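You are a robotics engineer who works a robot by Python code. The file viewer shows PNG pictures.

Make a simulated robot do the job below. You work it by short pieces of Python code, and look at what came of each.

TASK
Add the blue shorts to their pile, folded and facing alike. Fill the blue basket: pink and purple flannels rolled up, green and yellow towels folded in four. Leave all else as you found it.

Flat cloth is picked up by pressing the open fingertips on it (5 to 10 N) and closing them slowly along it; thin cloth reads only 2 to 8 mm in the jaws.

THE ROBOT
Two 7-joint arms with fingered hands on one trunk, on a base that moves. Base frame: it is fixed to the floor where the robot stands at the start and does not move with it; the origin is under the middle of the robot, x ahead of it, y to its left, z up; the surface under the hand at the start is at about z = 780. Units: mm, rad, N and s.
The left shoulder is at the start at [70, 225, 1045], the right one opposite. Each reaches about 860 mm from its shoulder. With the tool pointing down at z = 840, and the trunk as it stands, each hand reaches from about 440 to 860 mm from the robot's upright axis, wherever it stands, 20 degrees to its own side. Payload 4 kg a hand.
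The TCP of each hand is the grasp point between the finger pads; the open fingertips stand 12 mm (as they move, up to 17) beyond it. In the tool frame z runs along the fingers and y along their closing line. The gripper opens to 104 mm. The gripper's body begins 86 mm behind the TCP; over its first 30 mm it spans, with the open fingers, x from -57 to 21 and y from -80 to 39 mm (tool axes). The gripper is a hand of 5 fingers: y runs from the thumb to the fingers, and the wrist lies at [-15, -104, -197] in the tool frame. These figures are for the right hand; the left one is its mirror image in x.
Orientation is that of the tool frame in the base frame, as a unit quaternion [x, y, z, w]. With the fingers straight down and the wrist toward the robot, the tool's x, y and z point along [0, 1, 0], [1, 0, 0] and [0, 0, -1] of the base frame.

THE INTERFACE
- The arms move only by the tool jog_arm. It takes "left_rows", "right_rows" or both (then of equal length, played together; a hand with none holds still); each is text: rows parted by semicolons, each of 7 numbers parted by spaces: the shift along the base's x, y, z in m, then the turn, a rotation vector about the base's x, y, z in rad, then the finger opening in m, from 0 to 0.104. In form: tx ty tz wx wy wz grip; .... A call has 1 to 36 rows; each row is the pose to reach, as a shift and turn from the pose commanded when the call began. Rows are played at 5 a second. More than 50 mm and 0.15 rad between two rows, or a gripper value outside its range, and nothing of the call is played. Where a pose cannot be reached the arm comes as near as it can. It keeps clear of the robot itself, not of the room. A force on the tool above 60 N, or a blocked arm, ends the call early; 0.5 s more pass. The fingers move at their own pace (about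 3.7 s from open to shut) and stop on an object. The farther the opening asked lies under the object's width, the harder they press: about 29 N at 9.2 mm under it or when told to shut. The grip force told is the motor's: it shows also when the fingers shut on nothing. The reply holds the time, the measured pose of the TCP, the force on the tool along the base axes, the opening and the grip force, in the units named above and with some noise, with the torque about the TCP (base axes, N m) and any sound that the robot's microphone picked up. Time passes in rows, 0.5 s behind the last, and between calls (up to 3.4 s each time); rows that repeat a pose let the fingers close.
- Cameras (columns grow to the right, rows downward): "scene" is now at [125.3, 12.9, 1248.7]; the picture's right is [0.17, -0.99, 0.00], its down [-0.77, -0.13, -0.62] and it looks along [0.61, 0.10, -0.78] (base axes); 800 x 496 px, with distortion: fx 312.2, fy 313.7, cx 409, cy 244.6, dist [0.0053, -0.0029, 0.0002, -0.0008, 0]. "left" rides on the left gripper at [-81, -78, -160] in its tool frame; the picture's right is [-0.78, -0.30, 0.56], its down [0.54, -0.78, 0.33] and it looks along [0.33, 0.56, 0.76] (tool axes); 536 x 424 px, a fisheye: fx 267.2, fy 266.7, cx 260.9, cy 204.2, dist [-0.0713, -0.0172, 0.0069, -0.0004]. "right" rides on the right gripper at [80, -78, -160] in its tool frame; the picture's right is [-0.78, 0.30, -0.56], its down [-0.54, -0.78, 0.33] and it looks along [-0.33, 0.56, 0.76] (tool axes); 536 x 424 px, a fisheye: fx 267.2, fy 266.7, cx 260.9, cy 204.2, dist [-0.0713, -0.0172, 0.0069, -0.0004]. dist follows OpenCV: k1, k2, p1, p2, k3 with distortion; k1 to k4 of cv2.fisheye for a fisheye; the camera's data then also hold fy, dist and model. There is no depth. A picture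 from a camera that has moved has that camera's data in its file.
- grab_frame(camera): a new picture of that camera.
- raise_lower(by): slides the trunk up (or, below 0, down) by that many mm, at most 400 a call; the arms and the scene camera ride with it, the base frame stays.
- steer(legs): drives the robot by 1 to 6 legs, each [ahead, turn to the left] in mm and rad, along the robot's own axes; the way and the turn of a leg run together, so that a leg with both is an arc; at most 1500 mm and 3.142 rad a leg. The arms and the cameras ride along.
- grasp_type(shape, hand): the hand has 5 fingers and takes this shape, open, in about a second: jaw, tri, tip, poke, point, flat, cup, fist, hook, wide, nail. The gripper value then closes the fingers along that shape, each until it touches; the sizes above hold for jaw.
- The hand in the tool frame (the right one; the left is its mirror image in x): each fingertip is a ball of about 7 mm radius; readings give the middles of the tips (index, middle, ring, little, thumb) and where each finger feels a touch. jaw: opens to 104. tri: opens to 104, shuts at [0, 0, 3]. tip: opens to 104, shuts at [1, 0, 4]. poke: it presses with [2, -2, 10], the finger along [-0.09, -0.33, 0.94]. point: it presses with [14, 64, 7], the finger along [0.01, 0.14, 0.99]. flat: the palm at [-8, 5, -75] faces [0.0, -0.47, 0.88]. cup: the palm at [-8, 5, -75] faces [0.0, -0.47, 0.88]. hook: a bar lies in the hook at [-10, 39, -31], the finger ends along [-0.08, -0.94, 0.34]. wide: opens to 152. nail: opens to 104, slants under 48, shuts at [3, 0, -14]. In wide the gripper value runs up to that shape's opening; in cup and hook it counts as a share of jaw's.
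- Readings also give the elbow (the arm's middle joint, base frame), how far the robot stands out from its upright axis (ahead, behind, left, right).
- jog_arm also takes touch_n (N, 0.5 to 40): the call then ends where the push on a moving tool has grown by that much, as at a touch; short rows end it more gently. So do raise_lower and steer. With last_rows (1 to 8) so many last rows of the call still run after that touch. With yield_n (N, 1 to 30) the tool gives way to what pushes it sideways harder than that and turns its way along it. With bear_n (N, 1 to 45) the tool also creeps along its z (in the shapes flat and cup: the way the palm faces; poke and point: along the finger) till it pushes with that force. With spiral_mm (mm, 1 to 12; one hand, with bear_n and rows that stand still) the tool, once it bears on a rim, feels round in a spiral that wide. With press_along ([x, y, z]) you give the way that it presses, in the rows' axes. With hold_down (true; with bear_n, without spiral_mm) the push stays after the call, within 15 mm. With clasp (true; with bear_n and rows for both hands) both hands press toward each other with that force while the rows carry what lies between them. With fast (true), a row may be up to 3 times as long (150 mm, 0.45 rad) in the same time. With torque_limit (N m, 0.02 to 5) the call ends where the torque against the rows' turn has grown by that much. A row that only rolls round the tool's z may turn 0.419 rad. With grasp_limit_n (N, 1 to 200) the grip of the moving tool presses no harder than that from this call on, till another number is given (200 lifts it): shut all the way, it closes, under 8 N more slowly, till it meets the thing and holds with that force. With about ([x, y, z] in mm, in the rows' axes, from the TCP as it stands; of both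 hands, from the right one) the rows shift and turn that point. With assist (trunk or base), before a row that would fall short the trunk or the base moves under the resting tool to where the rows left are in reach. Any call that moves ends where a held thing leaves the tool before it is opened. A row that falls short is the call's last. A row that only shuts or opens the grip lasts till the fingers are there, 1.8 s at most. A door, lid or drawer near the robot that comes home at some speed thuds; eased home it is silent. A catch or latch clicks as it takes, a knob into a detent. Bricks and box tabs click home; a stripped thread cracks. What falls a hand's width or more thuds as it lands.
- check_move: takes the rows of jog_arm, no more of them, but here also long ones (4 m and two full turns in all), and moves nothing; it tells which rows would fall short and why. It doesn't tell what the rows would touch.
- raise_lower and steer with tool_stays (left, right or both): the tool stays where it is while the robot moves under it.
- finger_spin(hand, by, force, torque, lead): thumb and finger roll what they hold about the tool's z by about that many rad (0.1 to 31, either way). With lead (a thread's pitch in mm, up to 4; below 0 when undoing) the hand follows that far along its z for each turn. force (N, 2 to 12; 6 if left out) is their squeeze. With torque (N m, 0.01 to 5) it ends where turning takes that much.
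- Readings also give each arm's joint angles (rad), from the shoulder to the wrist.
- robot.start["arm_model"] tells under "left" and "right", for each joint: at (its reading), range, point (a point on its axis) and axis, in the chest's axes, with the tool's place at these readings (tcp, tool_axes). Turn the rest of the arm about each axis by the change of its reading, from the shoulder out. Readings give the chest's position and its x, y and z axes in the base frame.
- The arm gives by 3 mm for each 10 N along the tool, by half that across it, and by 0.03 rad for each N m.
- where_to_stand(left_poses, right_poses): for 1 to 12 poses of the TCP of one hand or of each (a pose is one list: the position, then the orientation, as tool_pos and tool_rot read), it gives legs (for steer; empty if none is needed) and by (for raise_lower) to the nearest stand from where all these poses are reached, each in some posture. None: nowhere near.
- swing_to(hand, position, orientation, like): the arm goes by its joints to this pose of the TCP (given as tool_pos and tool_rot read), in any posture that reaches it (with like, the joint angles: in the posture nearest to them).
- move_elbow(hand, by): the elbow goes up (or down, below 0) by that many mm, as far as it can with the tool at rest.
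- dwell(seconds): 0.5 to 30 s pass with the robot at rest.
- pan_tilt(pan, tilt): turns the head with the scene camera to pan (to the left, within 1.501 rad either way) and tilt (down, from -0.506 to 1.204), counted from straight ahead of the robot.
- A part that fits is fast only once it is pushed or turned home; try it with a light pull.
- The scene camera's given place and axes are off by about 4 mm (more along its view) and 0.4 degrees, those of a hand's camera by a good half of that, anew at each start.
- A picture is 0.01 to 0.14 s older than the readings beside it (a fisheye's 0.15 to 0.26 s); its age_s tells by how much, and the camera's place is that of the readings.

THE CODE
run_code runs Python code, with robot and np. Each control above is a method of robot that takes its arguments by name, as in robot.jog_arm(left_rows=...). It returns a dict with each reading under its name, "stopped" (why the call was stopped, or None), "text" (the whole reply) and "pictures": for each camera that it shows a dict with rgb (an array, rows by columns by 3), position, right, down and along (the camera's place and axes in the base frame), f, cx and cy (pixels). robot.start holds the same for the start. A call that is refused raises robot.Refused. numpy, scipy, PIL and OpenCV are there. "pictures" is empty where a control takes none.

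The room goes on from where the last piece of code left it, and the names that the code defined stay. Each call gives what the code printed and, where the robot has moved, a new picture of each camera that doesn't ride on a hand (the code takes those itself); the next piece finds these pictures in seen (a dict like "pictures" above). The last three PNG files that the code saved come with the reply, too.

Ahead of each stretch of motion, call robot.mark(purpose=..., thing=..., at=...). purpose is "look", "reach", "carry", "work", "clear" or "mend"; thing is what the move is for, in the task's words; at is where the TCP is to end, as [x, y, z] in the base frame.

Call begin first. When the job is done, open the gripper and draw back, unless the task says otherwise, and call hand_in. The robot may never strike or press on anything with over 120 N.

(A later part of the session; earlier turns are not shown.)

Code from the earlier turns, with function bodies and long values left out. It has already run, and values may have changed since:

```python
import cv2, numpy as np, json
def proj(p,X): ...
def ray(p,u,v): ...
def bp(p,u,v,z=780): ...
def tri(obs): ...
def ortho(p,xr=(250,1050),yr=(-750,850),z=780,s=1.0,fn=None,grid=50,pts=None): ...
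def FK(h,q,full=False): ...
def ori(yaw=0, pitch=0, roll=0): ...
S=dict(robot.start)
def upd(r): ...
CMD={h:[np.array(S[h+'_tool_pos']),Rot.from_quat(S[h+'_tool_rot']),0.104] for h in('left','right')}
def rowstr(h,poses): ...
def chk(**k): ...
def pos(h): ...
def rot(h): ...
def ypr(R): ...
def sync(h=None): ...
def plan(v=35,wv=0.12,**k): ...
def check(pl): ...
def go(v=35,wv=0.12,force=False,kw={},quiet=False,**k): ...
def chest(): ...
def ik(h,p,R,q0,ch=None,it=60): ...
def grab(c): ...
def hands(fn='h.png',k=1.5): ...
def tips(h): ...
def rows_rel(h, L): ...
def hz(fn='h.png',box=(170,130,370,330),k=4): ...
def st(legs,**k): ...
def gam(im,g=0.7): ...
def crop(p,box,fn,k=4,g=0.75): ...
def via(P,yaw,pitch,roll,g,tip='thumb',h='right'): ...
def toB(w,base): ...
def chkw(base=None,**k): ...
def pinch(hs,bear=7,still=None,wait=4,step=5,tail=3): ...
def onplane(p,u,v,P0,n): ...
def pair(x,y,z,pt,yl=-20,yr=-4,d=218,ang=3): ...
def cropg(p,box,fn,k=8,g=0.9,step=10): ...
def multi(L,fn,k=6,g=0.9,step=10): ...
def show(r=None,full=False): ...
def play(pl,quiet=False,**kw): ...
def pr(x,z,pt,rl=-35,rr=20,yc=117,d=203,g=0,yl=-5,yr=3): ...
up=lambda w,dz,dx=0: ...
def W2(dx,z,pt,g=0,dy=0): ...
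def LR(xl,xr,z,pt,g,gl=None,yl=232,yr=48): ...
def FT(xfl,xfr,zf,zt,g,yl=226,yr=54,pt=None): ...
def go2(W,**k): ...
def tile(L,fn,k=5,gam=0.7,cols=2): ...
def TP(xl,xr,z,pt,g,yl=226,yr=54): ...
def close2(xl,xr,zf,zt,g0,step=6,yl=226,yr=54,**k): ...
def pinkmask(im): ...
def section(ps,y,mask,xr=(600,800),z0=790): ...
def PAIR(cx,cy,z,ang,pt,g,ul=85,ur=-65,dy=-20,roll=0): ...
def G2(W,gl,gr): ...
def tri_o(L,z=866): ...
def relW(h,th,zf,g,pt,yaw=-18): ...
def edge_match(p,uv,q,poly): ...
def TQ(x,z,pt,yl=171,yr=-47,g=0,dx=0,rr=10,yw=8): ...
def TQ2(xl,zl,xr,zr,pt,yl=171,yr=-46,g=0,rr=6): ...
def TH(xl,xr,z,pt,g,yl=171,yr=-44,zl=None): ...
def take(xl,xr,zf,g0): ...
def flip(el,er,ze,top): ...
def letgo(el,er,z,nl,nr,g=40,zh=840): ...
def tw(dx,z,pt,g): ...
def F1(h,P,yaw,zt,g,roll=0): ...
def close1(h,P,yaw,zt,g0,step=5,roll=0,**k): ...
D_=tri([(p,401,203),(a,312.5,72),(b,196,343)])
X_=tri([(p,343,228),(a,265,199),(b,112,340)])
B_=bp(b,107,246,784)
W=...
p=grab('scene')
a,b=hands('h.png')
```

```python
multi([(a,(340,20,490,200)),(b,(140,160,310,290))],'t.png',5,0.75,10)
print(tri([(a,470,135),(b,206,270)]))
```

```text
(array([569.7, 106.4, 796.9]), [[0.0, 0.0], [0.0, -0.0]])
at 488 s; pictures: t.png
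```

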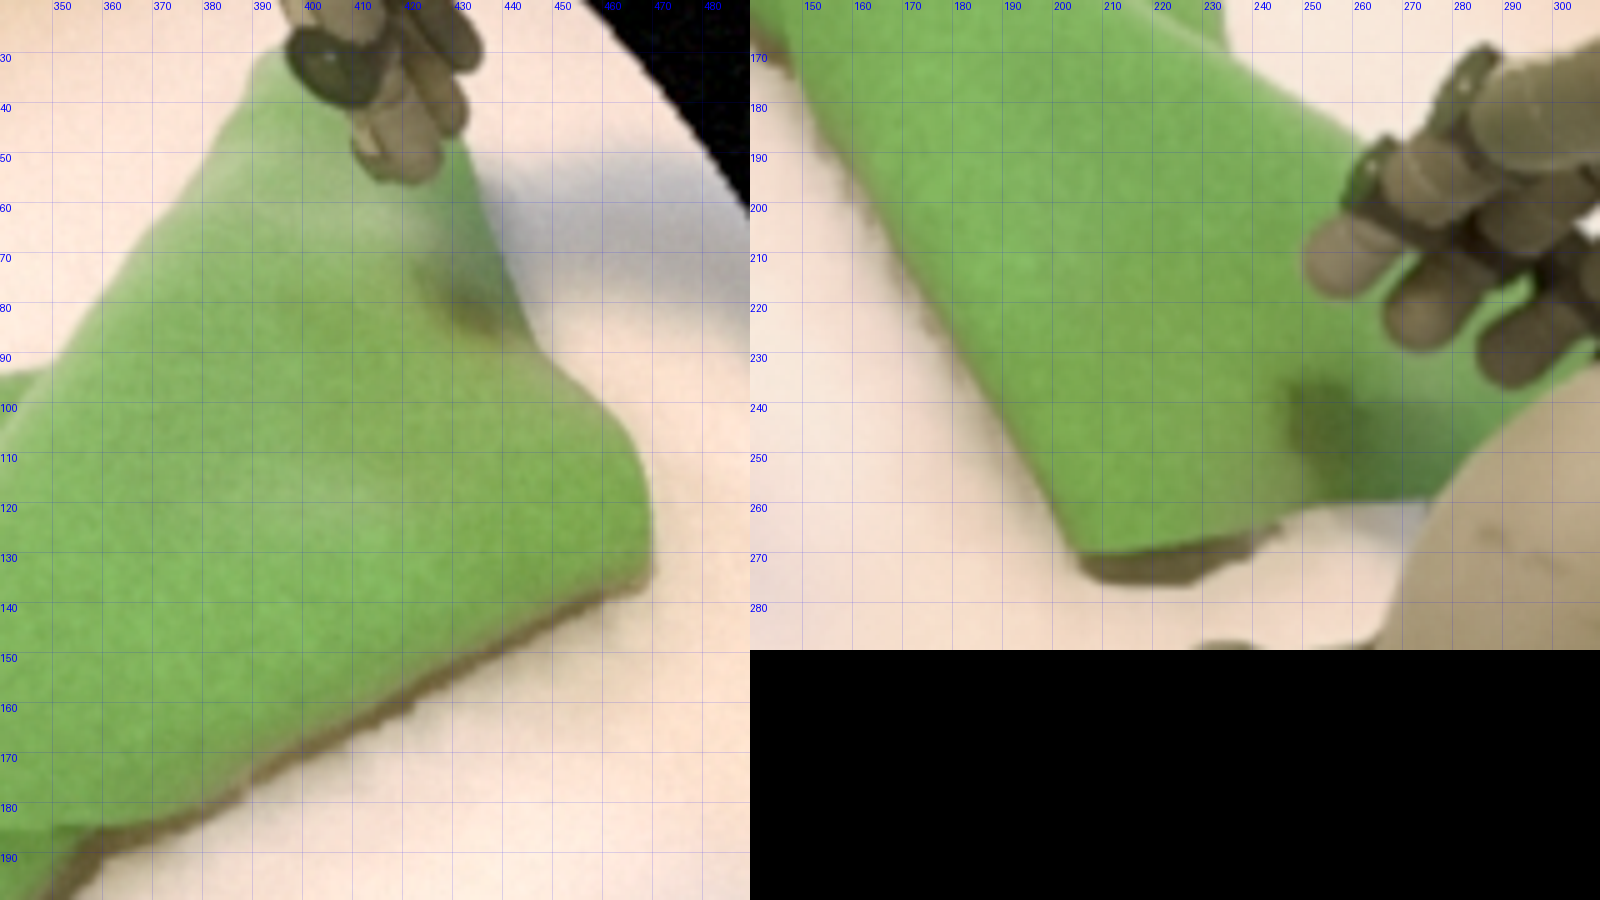

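```python
def ematch(p1,pts,p2,poly):
    poly=np.array(poly,float); Q=np.concatenate([np.linspace(poly[i],poly[i+1],20) for i in range(len(poly)-1)])
    for u,v in pts:
        best=None
        for q in Q:
            X,e=tri([(p1,u,v),(p2,*q)]); e=np.abs(e).sum()
            if best is None or e<best[0]: best=(e,X,q)
        print((u,v),best[1],round(best[0],1),best[2].round())
ematch(b,[(206,270),(218,269),(230,267),(242,264),(254,261),(266,260),(275,259)],a,[(468,137),(470,125),(468,112),(461,101),(447,89),(438,66),(431,47)])
print()
ematch(b,[(200,260),(188,238),(176,218),(163,196),(150,172)],a,[(468,137),(450,141),(420,156),(400,167),(380,180),(360,184),(340,185)])
```

```text
(206, 270) [572.1 105.1 791.5] 0.0 [468. 137.]
(218, 269) [574.   99.8 804.8] 0.0 [469. 121.]
(230, 267) [581.2  92.4 808.3] 0.1 [466. 109.]
(242, 264) [593.3  82.7 805. ] 0.1 [459.  99.]
(254, 261) [610.   69.7 796.1] 0.4 [450.  92.]
(266, 260) [623.7  55.6 790.2] 0.8 [445.  84.]
(275, 259) [631.3  47.4 792.3] 0.7 [442.  76.]

(200, 260) [573.  116.1 798.7] 0.2 [462. 138.]
(188, 238) [575.6 137.3 811.5] 0.4 [448. 142.]
(176, 218) [582.9 155.4 811.1] 0.3 [428. 152.]
(163, 196) [590.  176.  811.8] 0.0 [403. 165.]
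(150, 172) [599.6 199.6 810.6] 0.3 [371. 182.]
at 488 s; pictures: none, as the robot has not moved
```

```python
P=(604,107,799)
w=F1('right',P,8,787.5,36)
robot.mark(purpose='mend',thing='green towel',at=[round(v) for v in w[:3]])
r=go(right=[up(w,25)[:6]+(42,),up(w,8),w],v=[20,8,4])
print(tips('right'))
if not r['stopped']:
    r=close1('right',P,8,787.5,36)
    a,b=hands('h.png')
```

```text
> right_touch: [-, -, -, -, [3.9, -28.0, 11.3]]
left [621.8, 286.2, 798.8] ypr [-14.0, 6.0, -5.0] w 1.6 gf 29.5 F [0.1, 1.7, 1.6] elb [262.0, 532.0, 1016.0] q [1.3, 1.23, -1.46, 1.98, 1.09, -0.78, 0.64]
right [578.6, 105.9, 798.1] ypr [8.0, 13.0, 0.0] w 35.0 gf 0.1 F [-0.5, -1.2, 3.0] elb [506.0, -220.0, 1051.0] q [1.6, 0.09, -1.85, 1.9, 0.65, -1.52, 1.88]
t 489.8 base [93.6, -4.7, 0.051] chest z 1048.1
[[603. 116. 800.]
 [605.  99. 800.]
 [608.  82. 804.]
 [608.  66. 816.]
 [555. 103. 790.]]
left [621.9, 286.4, 798.7] ypr [-14.0, 6.0, -5.0] w 1.6 gf 29.1 F [0.1, 0.5, 1.4] elb [262.0, 533.0, 1013.0] q [1.3, 1.23, -1.46, 1.99, 1.09, -0.79, 0.64]
right [592.8, 107.7, 795.2] ypr [8.0, 32.0, -0.0] w 5.0 gf 28.7 F [-0.7, -1.0, 0.6] elb [504.0, -198.0, 1038.0] q [1.58, 0.02, -2.02, 1.94, 0.29, -1.67, 2.07]
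t 492.5 base [93.6, -4.7, 0.051] chest z 1045.0
at 493 s; pictures: scene, h.png
```

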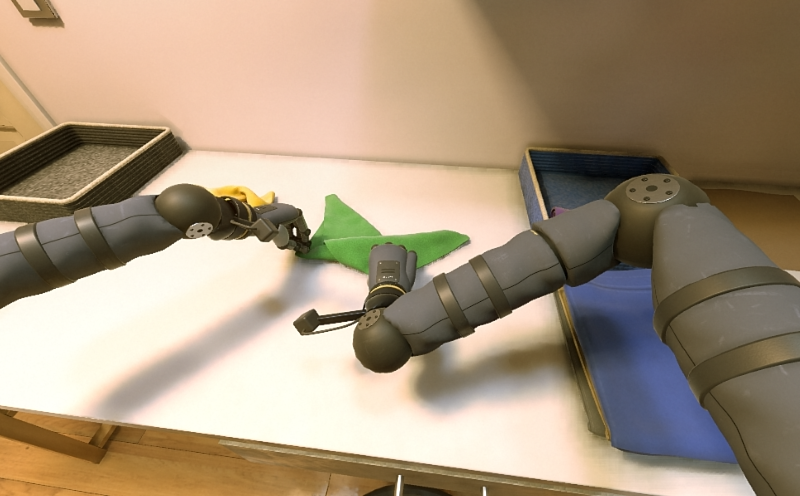

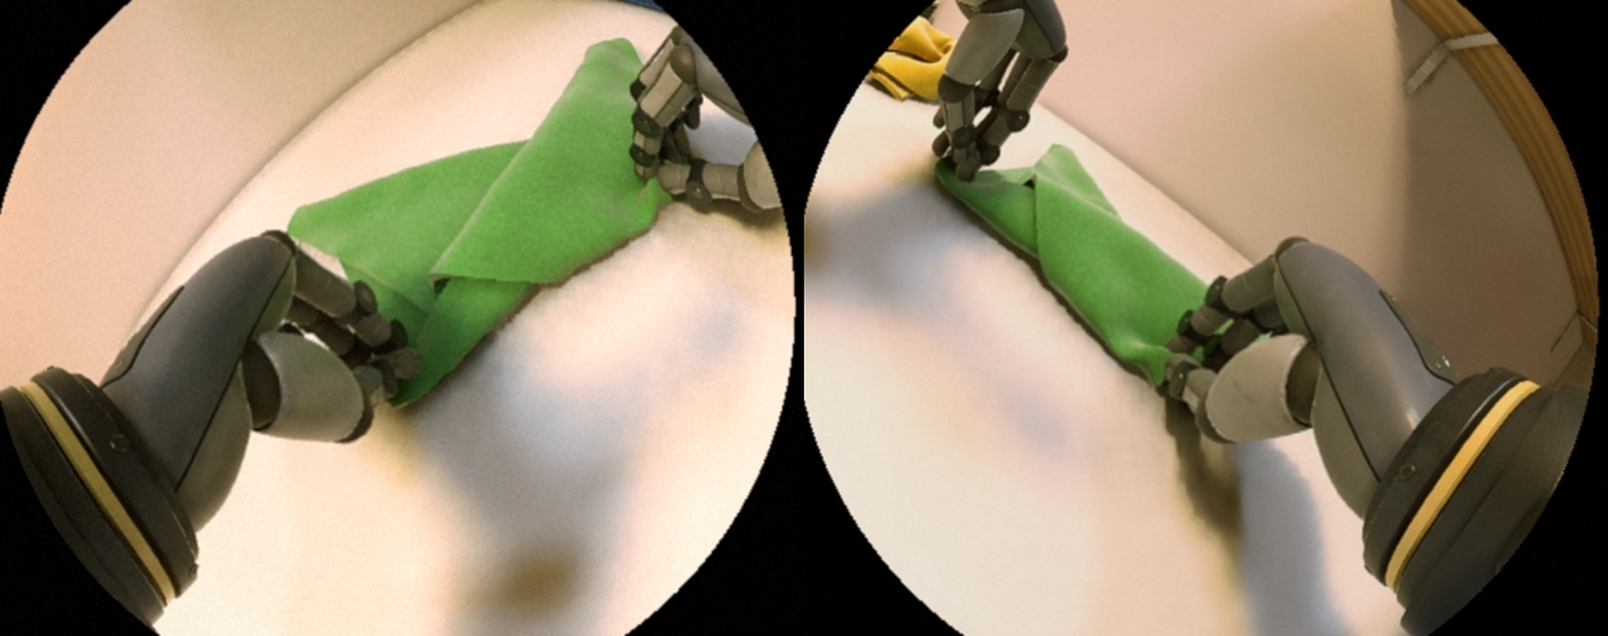

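```python
robot.mark(purpose='mend',thing='green towel',at=[760,60,925])
W=[((620,287,800,-14,6,-5,0),(600,105,830,7,28,0,0)),
   ((610,289,806,-14,6,-5,0),(660,90,910,0,20,3,0)),
   ((590,292,816,-16,5,-5,0),(760,55,935,-12,15,6,0))]
r=go2(W,v=26)
p=grab('scene'); a,b=hands('h.png')
```

```text
left [589.6, 292.9, 815.5] ypr [-16.0, 5.0, -5.0] w 1.6 gf 29.3 F [0.8, 0.9, -0.4] elb [233.0, 542.0, 1026.0] q [1.33, 1.33, -1.46, 2.08, 1.16, -0.8, 0.58]
right [759.7, 55.4, 935.3] ypr [-12.0, 15.0, 6.0] w 0.0 gf 28.9 F [-1.1, -1.0, -0.6] elb [501.0, -241.0, 1100.0] q [1.74, 0.15, -1.65, 1.4, 0.83, -1.42, 1.61]
t 495.2 base [93.6, -4.7, 0.051] chest z 1047.2
at 496 s; pictures: scene, h.png
```

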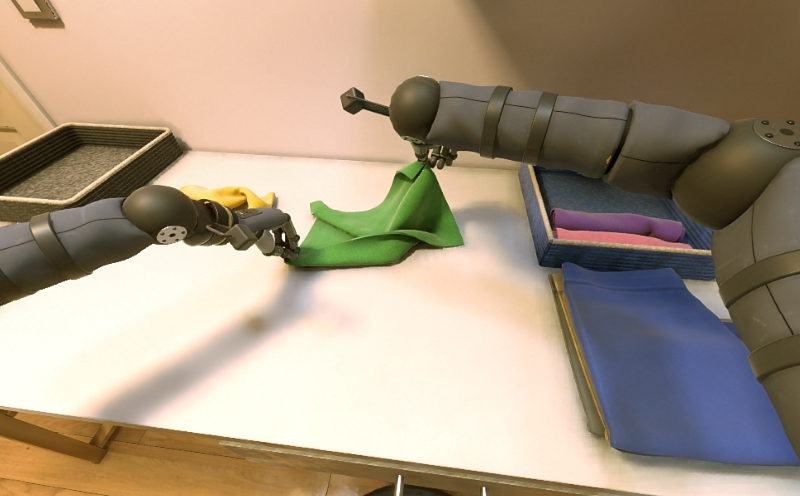

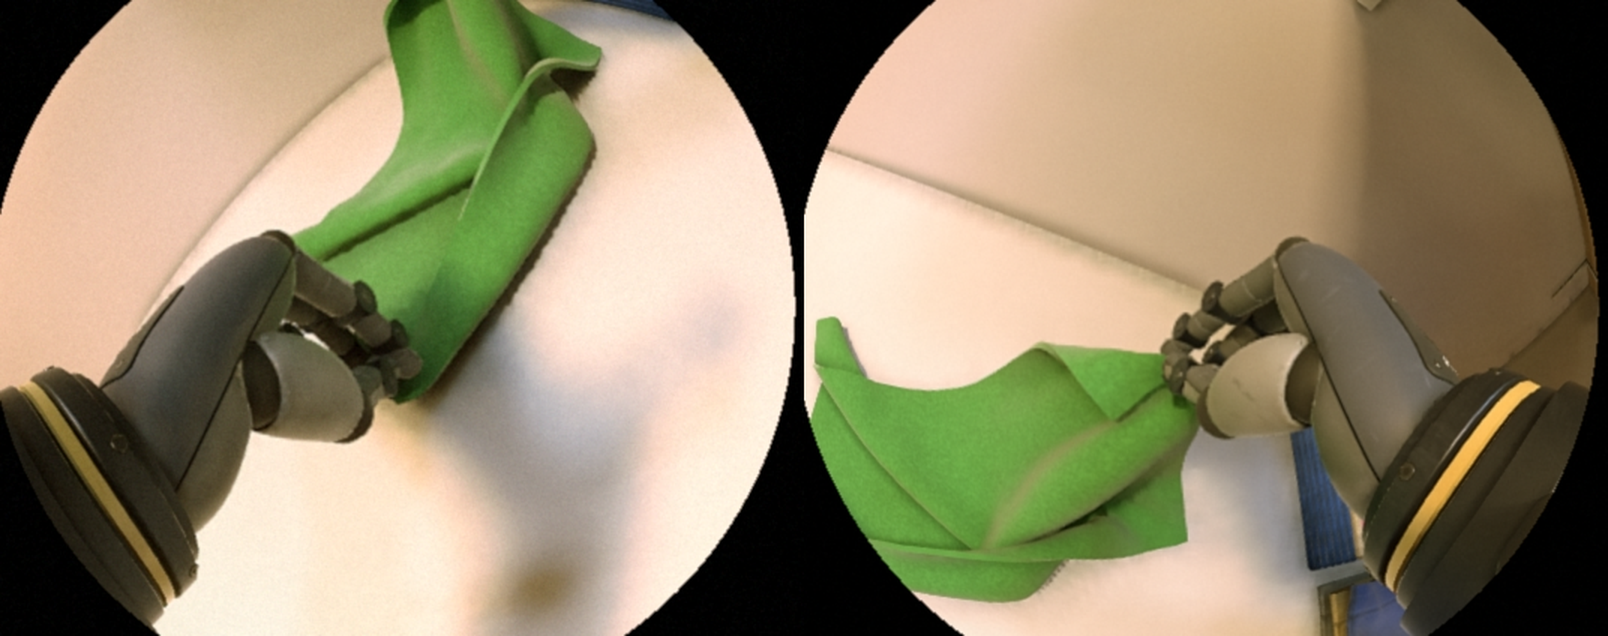

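```python
robot.mark(purpose='mend',thing='green towel',at=[865,30,815])
W=[((578,292,816,-16,5,-5,0),(830,40,890,-15,12,6,0)),
   ((570,292,812,-16,5,-5,0),(868,28,818,-18,10,4,0))]
r=go2(W,v=24)
p=grab('scene'); a,b=hands('h.png')
ortho(p,(480,960),(-160,440),784,2,'o.png')
```

```text
left [570.2, 292.2, 811.4] ypr [-16.0, 5.0, -5.0] w 1.6 gf 28.8 F [-0.8, 1.6, -0.5] elb [219.0, 545.0, 1028.0] q [1.32, 1.37, -1.46, 2.14, 1.14, -0.8, 0.61]
right [868.1, 27.9, 817.3] ypr [-18.0, 10.0, 4.0] w 0.0 gf 28.8 F [-0.2, -0.2, -0.3] elb [499.0, -165.0, 1026.0] q [1.51, -0.08, -1.68, 0.67, 0.84, -1.1, 1.36]
t 497.4 base [93.6, -4.7, 0.051] chest z 1046.7
at 497 s; pictures: scene, h.png, o.png
```

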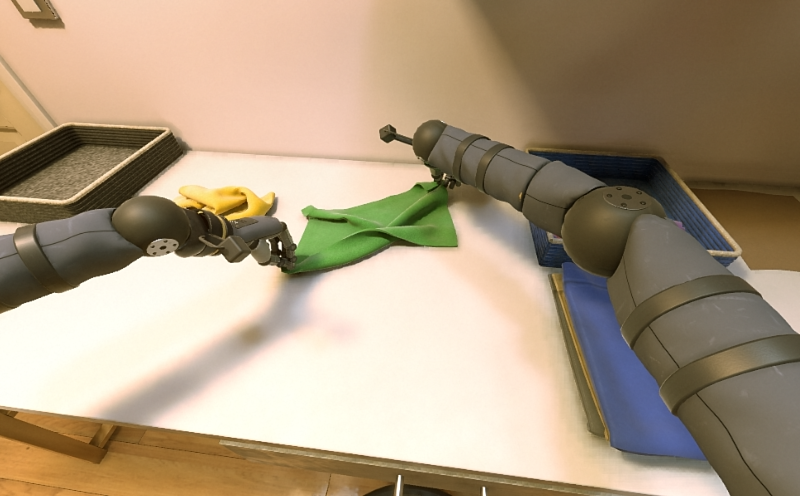

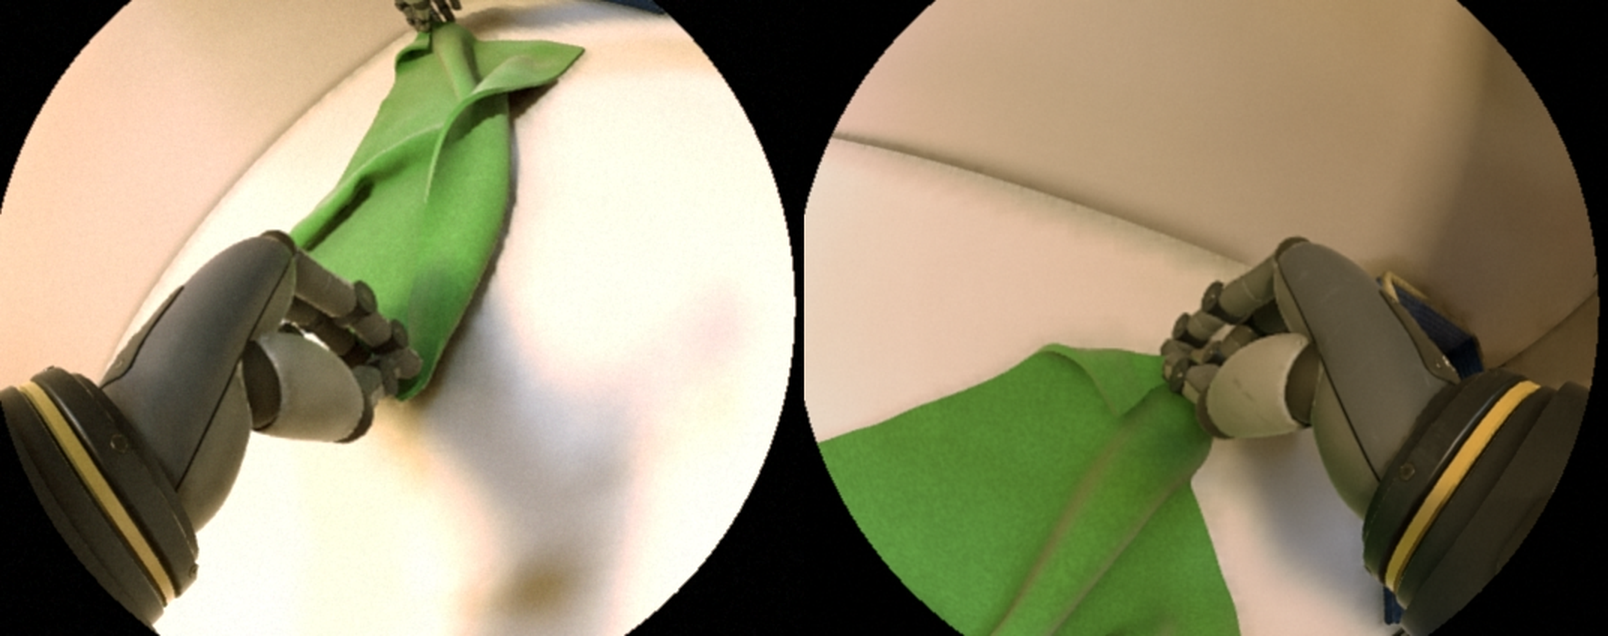

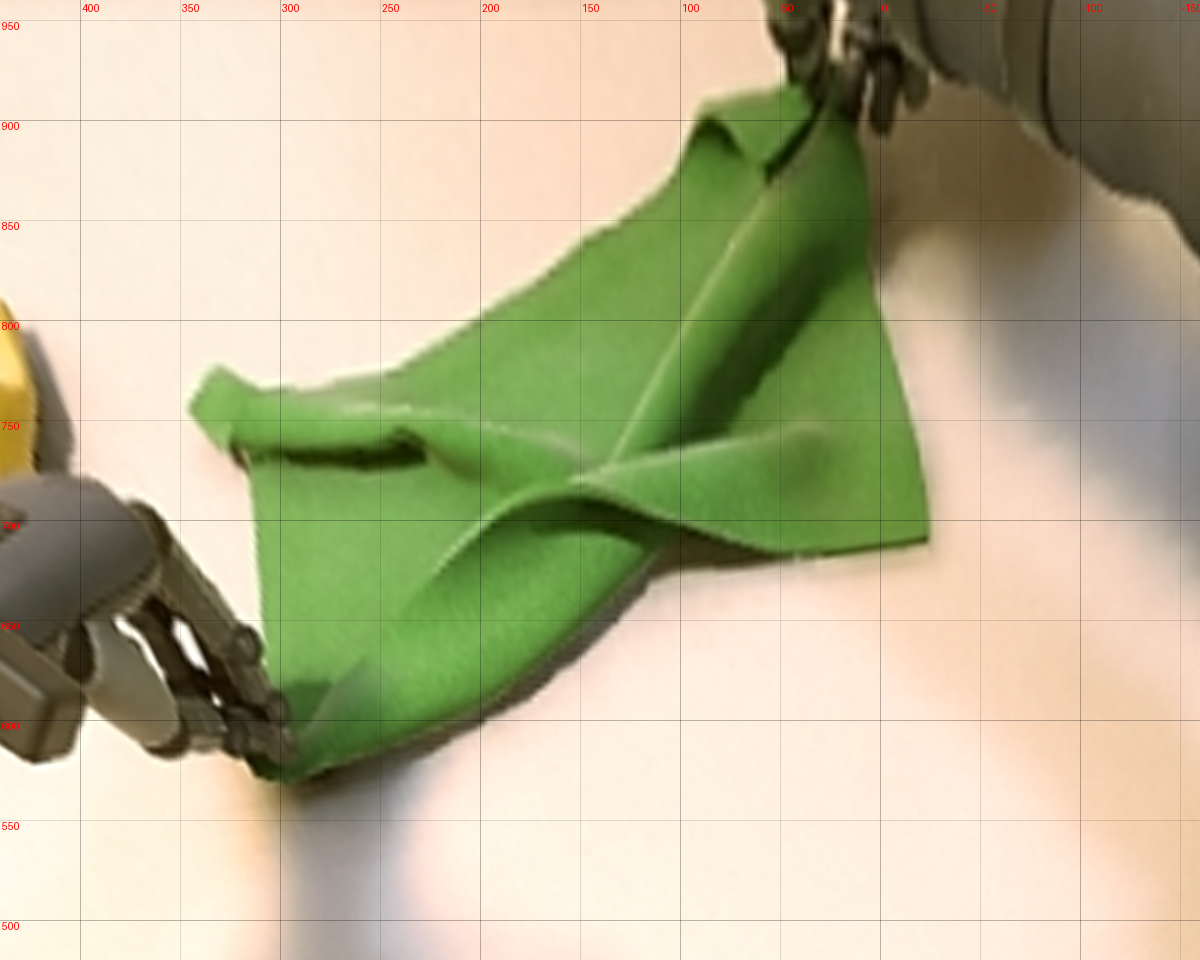

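```python
robot.mark(purpose='mend',thing='green towel',at=[695,-10,840])
W=[(873,26,818,-18,8,4,14),(880,24,822,-18,5,4,34),(880,15,860,-14,5,4,50),(810,-5,885,8,5,2,54),(692,-10,842,35,4,0,52)]
r=go(right=W,v=[4,6,15,35,35])
p=grab('scene'); a,b=hands('h.png')
ortho(b,(620,820),(-80,160),784,4,'o.png')
```

```text
left [569.8, 291.9, 811.8] ypr [-16.0, 5.0, -5.0] w 1.6 gf 29.0 F [-1.6, 0.5, -0.3] elb [219.0, 545.0, 1028.0] q [1.32, 1.37, -1.46, 2.14, 1.14, -0.8, 0.61]
right [692.2, -10.6, 843.0] ypr [35.0, 4.0, -0.0] w 52.1 gf 0.1 F [-0.3, -0.1, 0.7] elb [472.0, -372.0, 1032.0] q [1.52, 0.56, -1.54, 1.71, 1.07, -1.0, 0.72]
t 500.5 base [93.6, -4.7, 0.051] chest z 1046.6
at 500 s; pictures: scene, h.png, o.png
```

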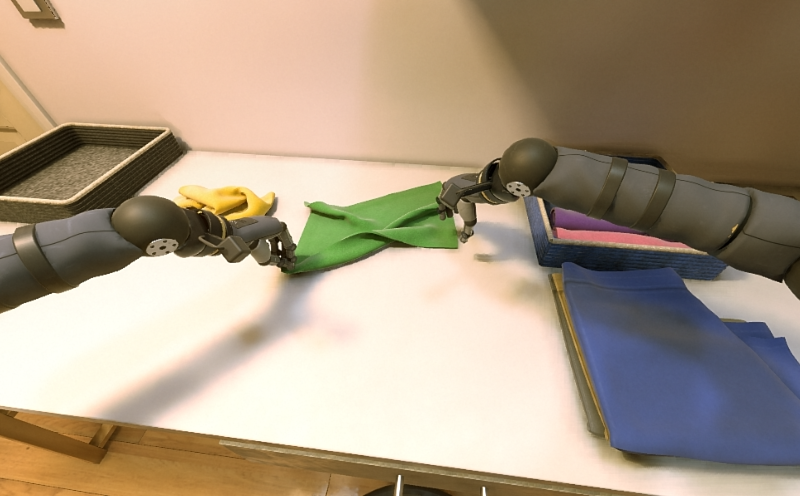

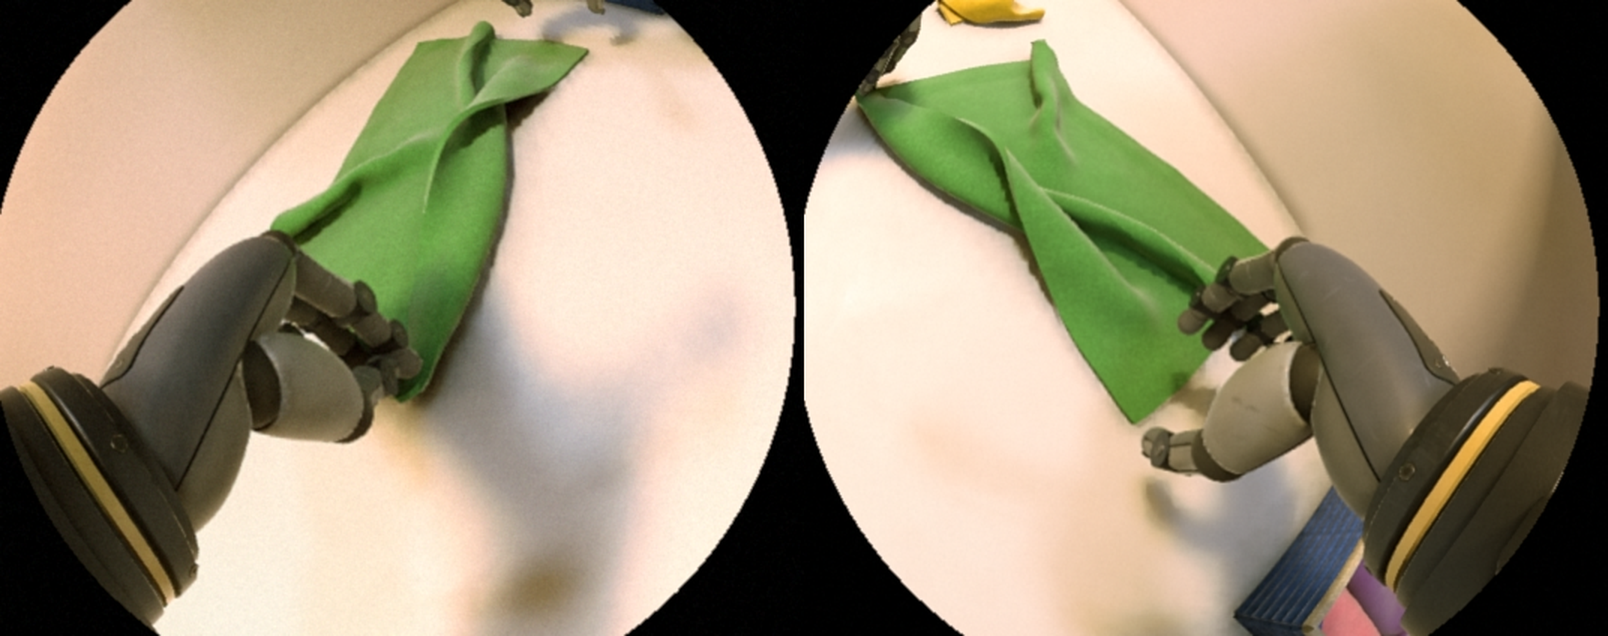

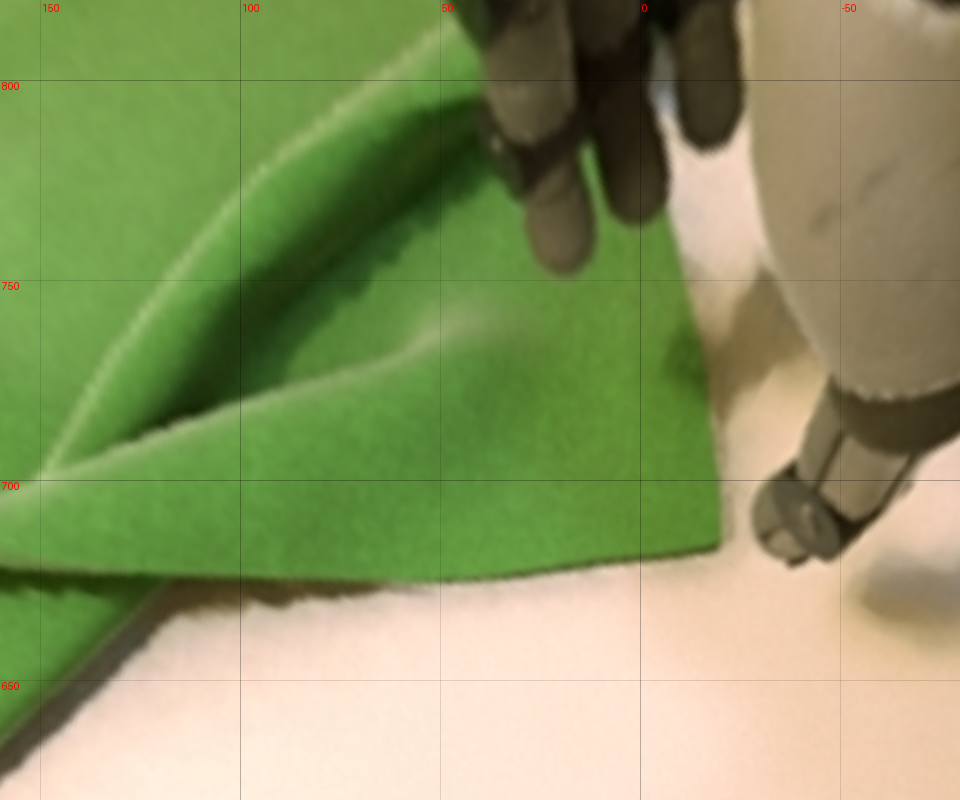

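```python
P=(719,12,791)
w=F1('right',P,38,786,47)
robot.mark(purpose='reach',thing='green towel',at=[round(v) for v in w[:3]])
r=go(right=[up(w,22)[:6]+(49,),up(w,8),w],v=[18,8,4],quiet=True)
print(tips('right'),S['right_contact_force'])
if not r['stopped']:
    r=close1('right',P,38,786,47)
    a,b=hands('h.png')
```

```text
[[716.  20. 793.]
 [725.   6. 794.]
 [737.  -8. 798.]
 [747. -19. 810.]
 [669. -24. 789.]] [-0.5, -1.2, 5.8]
left [569.5, 292.1, 811.9] ypr [-16.0, 5.0, -5.0] w 1.6 gf 28.7 F [-0.8, 0.8, -0.4] elb [219.0, 546.0, 1028.0] q [1.32, 1.37, -1.46, 2.14, 1.14, -0.8, 0.61]
right [707.4, 7.0, 792.2] ypr [38.0, 13.0, 0.0] w 2.5 gf 29.2 F [-0.7, -0.1, 3.4] elb [465.0, -374.0, 984.0] q [1.35, 0.57, -1.54, 1.69, 0.82, -0.78, 0.76]
t 505.0 base [93.7, -4.7, 0.051] chest z 1046.6
at 505 s; pictures: scene, h.png
```

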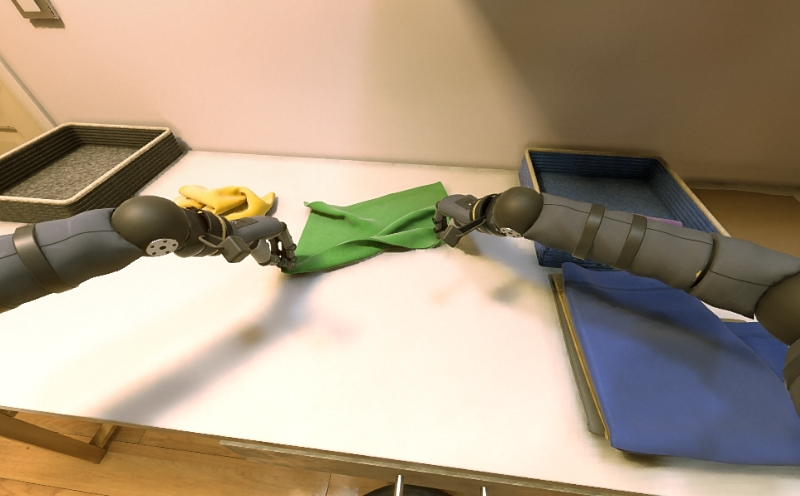

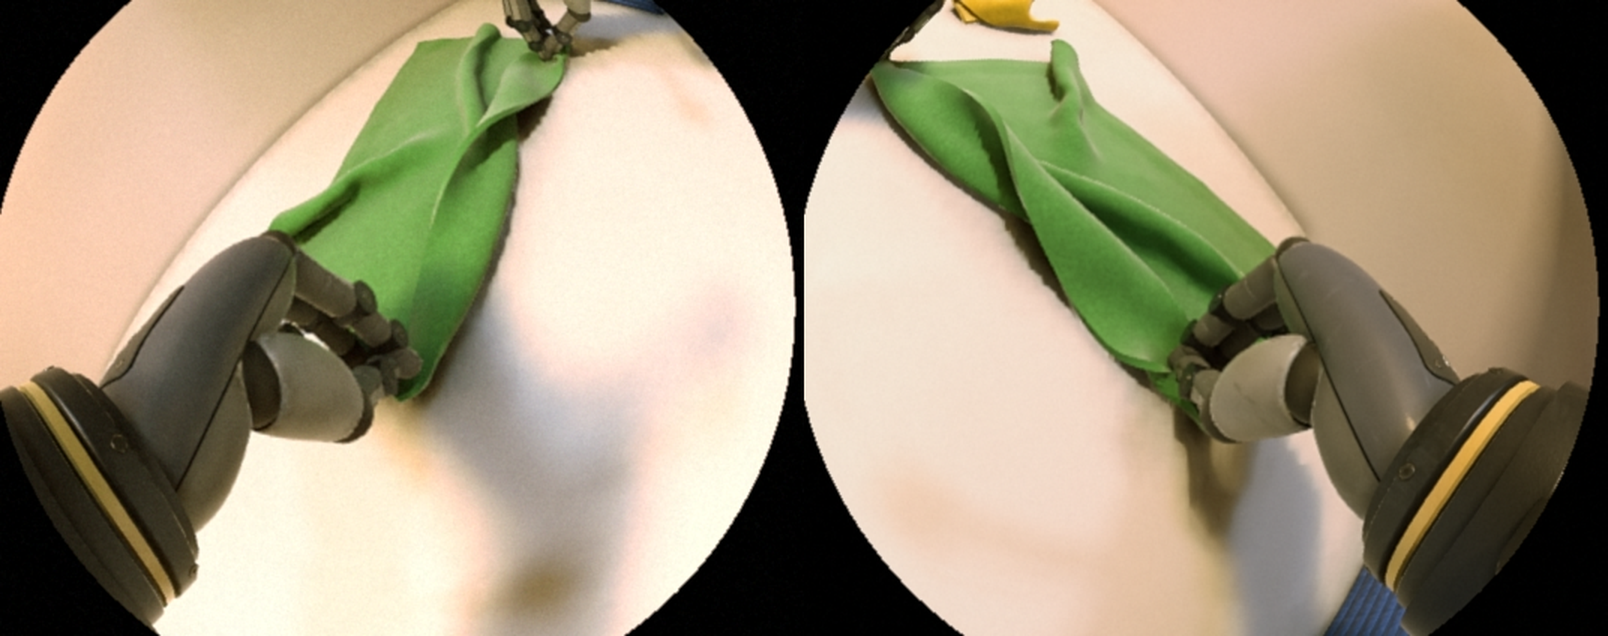

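```python
robot.mark(purpose='work',thing='green towel',at=[790,-42,1055])
W=[((585,294,835,-18,6,-5,0),(706,3,825,34,12,2,0)),
   ((690,295,940,-24,10,-6,0),(730,-30,935,28,12,6,0)),
   ((790,295,1055,-25,15,-6,0),(790,-38,1055,25,15,6,0))]
r=go2(W,v=30)
p=grab('scene'); a,b=hands('h.png')
```

```text
STOPPED: stopped in row 3 (right hand): the held thing left the tool; the commanded pose is now the measured one
  > stopped in row 3 (right hand): the held thing left the tool; the commanded pose is now the measured one
left [608.1, 294.3, 862.3] ypr [-20.0, 8.0, -5.0] w 1.6 gf 29.1 F [-1.1, 0.4, -1.6] elb [239.0, 541.0, 1033.0] q [1.39, 1.31, -1.39, 2.02, 1.35, -0.83, 0.39]
right [708.3, -5.4, 854.1] ypr [32.0, 12.0, 3.0] w 0.0 gf 17.5 F [0.3, 0.1, -0.7] elb [465.0, -382.0, 1016.0] q [1.45, 0.6, -1.48, 1.74, 0.93, -0.91, 0.82]
t 506.4 base [93.6, -4.7, 0.051] chest z 1047.8
at 506 s; pictures: scene, h.png
```

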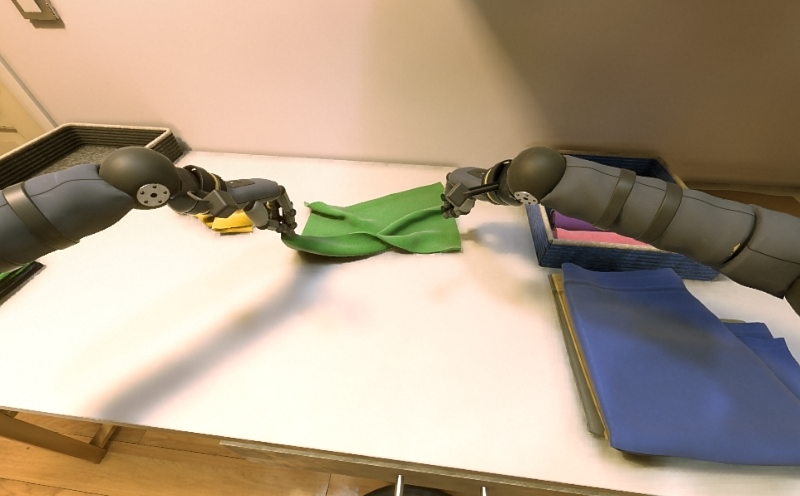

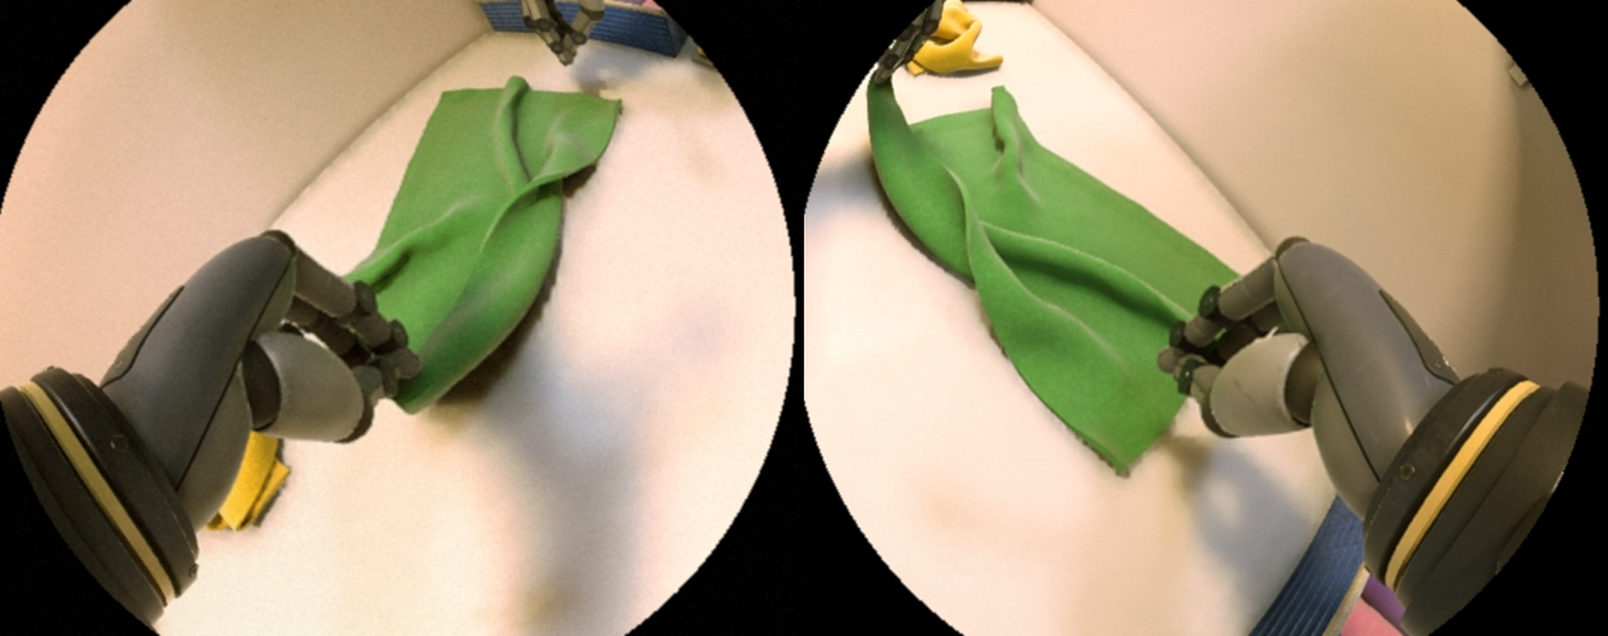

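```python
ortho(b,(620,820),(-80,160),784,4,'o.png')
multi([(a,(350,40,440,140)),(b,(150,220,270,330)),(p,(400,200,490,270))],'t.png',6,0.8,10)
print(CMD['left'][2],CMD['right'][2])
```

```text
0.0 0.0
at 506 s; pictures: o.png, t.png
```

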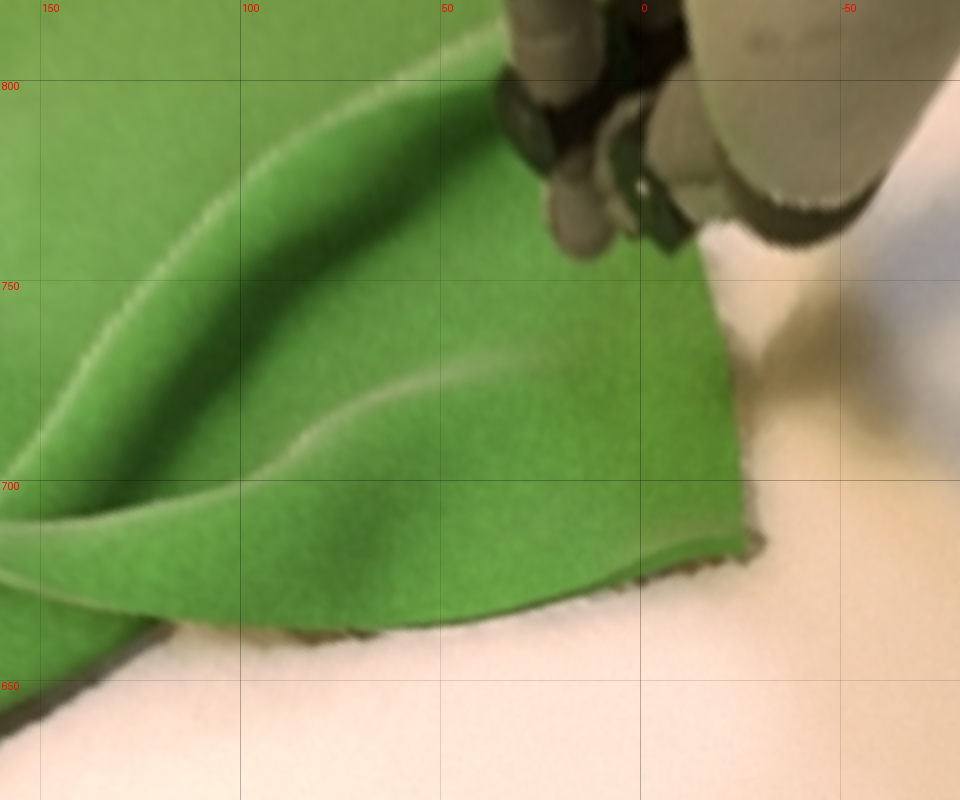

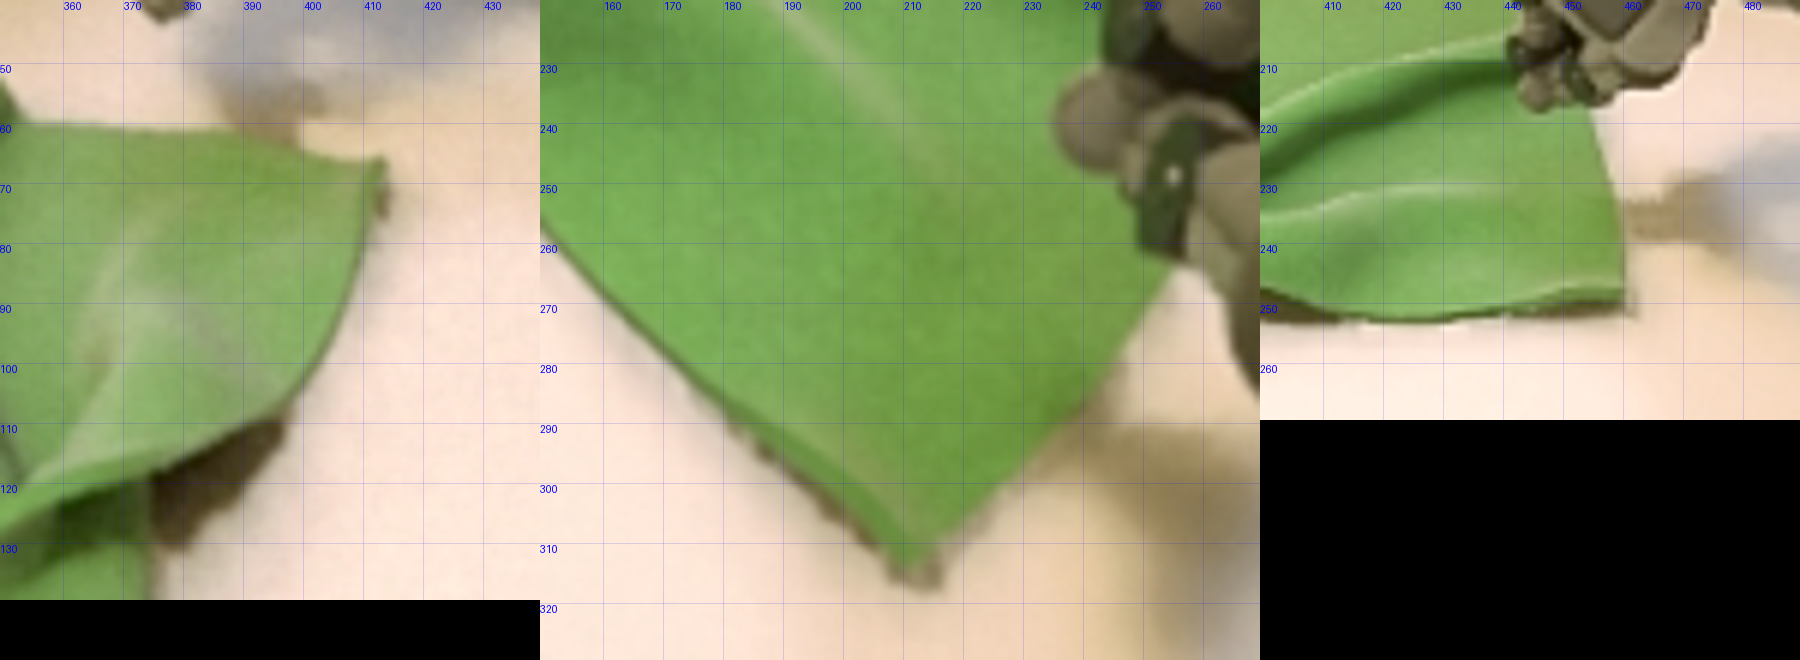

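```python
w=via((690,-13,793),38,0,0,42,tip='thumb')
robot.mark(purpose='mend',thing='green towel',at=[round(v) for v in w[:3]])
r=go(right=[up(w,38)[:6]+(30,),up(w,14),up(w,1)],v=[6,8,6],quiet=True)
print(tips('right'),S['right_contact_force'],S['right_gripper_width'] if 'right_gripper_width' in S else '')
r=pinch(['right'],bear=7,still={'right':1},wait=3)
a,b=hands('h.png')
```

```text
[[731.  25. 793.]
 [741.  12. 793.]
 [752.  -0. 797.]
 [763. -12. 809.]
 [689. -14. 794.]] [-1.1, 0.2, 0.7] 
left [607.4, 294.0, 862.8] ypr [-20.0, 8.0, -5.0] w 1.6 gf 29.3 F [0.5, 0.3, -0.2] elb [239.0, 541.0, 1033.0] q [1.39, 1.31, -1.39, 2.02, 1.35, -0.84, 0.39]
right [725.7, 15.2, 794.4] ypr [38.0, 1.0, -0.0] w 6.2 gf 29.1 F [-0.9, -1.7, 7.4] elb [488.1, -325.0, 1005.0] q [1.43, 0.41, -1.54, 1.44, 1.14, -0.94, 0.52]
t 512.1 base [93.7, -4.7, 0.051] chest z 1047.9
at 512 s; pictures: scene, h.png
```

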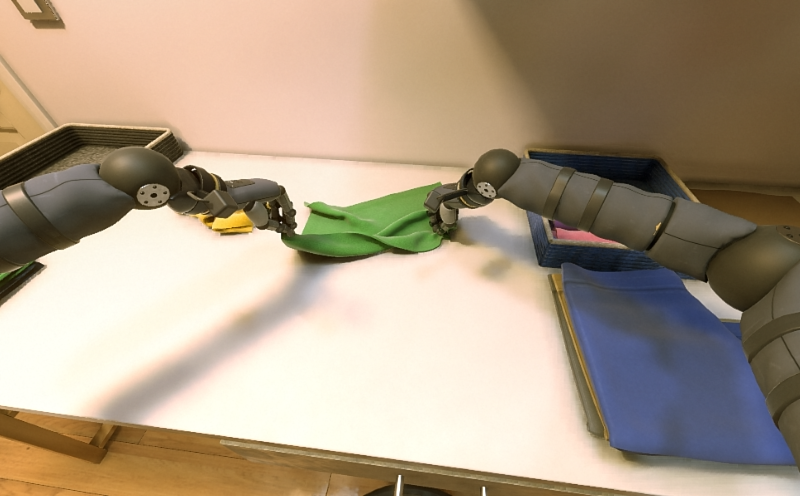

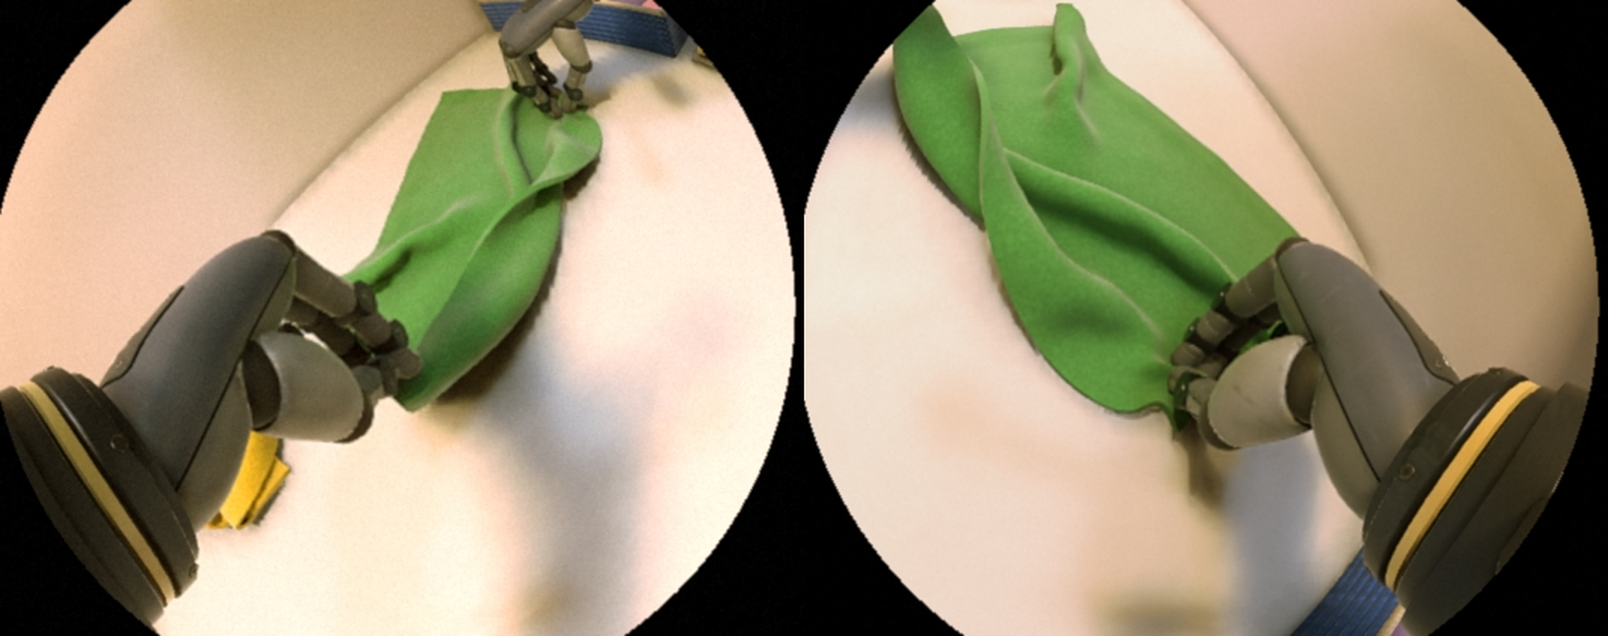

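```python
robot.mark(purpose='work',thing='green towel',at=[790,-25,1055])
W=[((620,294,872,-21,8,-5,0),(725,12,822,36,3,1,0)),
   ((700,295,950,-24,10,-6,0),(742,-16,940,29,10,5,0)),
   ((790,295,1055,-25,15,-6,0),(790,-25,1050,25,15,6,0))]
r=go2(W,v=[14,28,30])
p=grab('scene'); a,b=hands('h.png')
```

```text
left [790.1, 295.4, 1055.0] ypr [-25.0, 15.0, -6.0] w 1.6 gf 29.1 F [-1.2, -0.2, -0.5] elb [391.0, 448.0, 1085.0] q [1.69, 0.76, -1.2, 1.1, 1.67, -1.12, -0.13]
right [789.8, -25.2, 1046.9] ypr [25.0, 14.0, 6.0] w 0.0 gf 29.5 F [-0.4, -0.4, -1.2] elb [480.0, -343.0, 1101.0] q [1.73, 0.46, -1.32, 1.32, 1.29, -1.08, 0.55]
t 515.3 base [93.6, -4.7, 0.051] chest z 1047.2
at 516 s; pictures: scene, h.png
```

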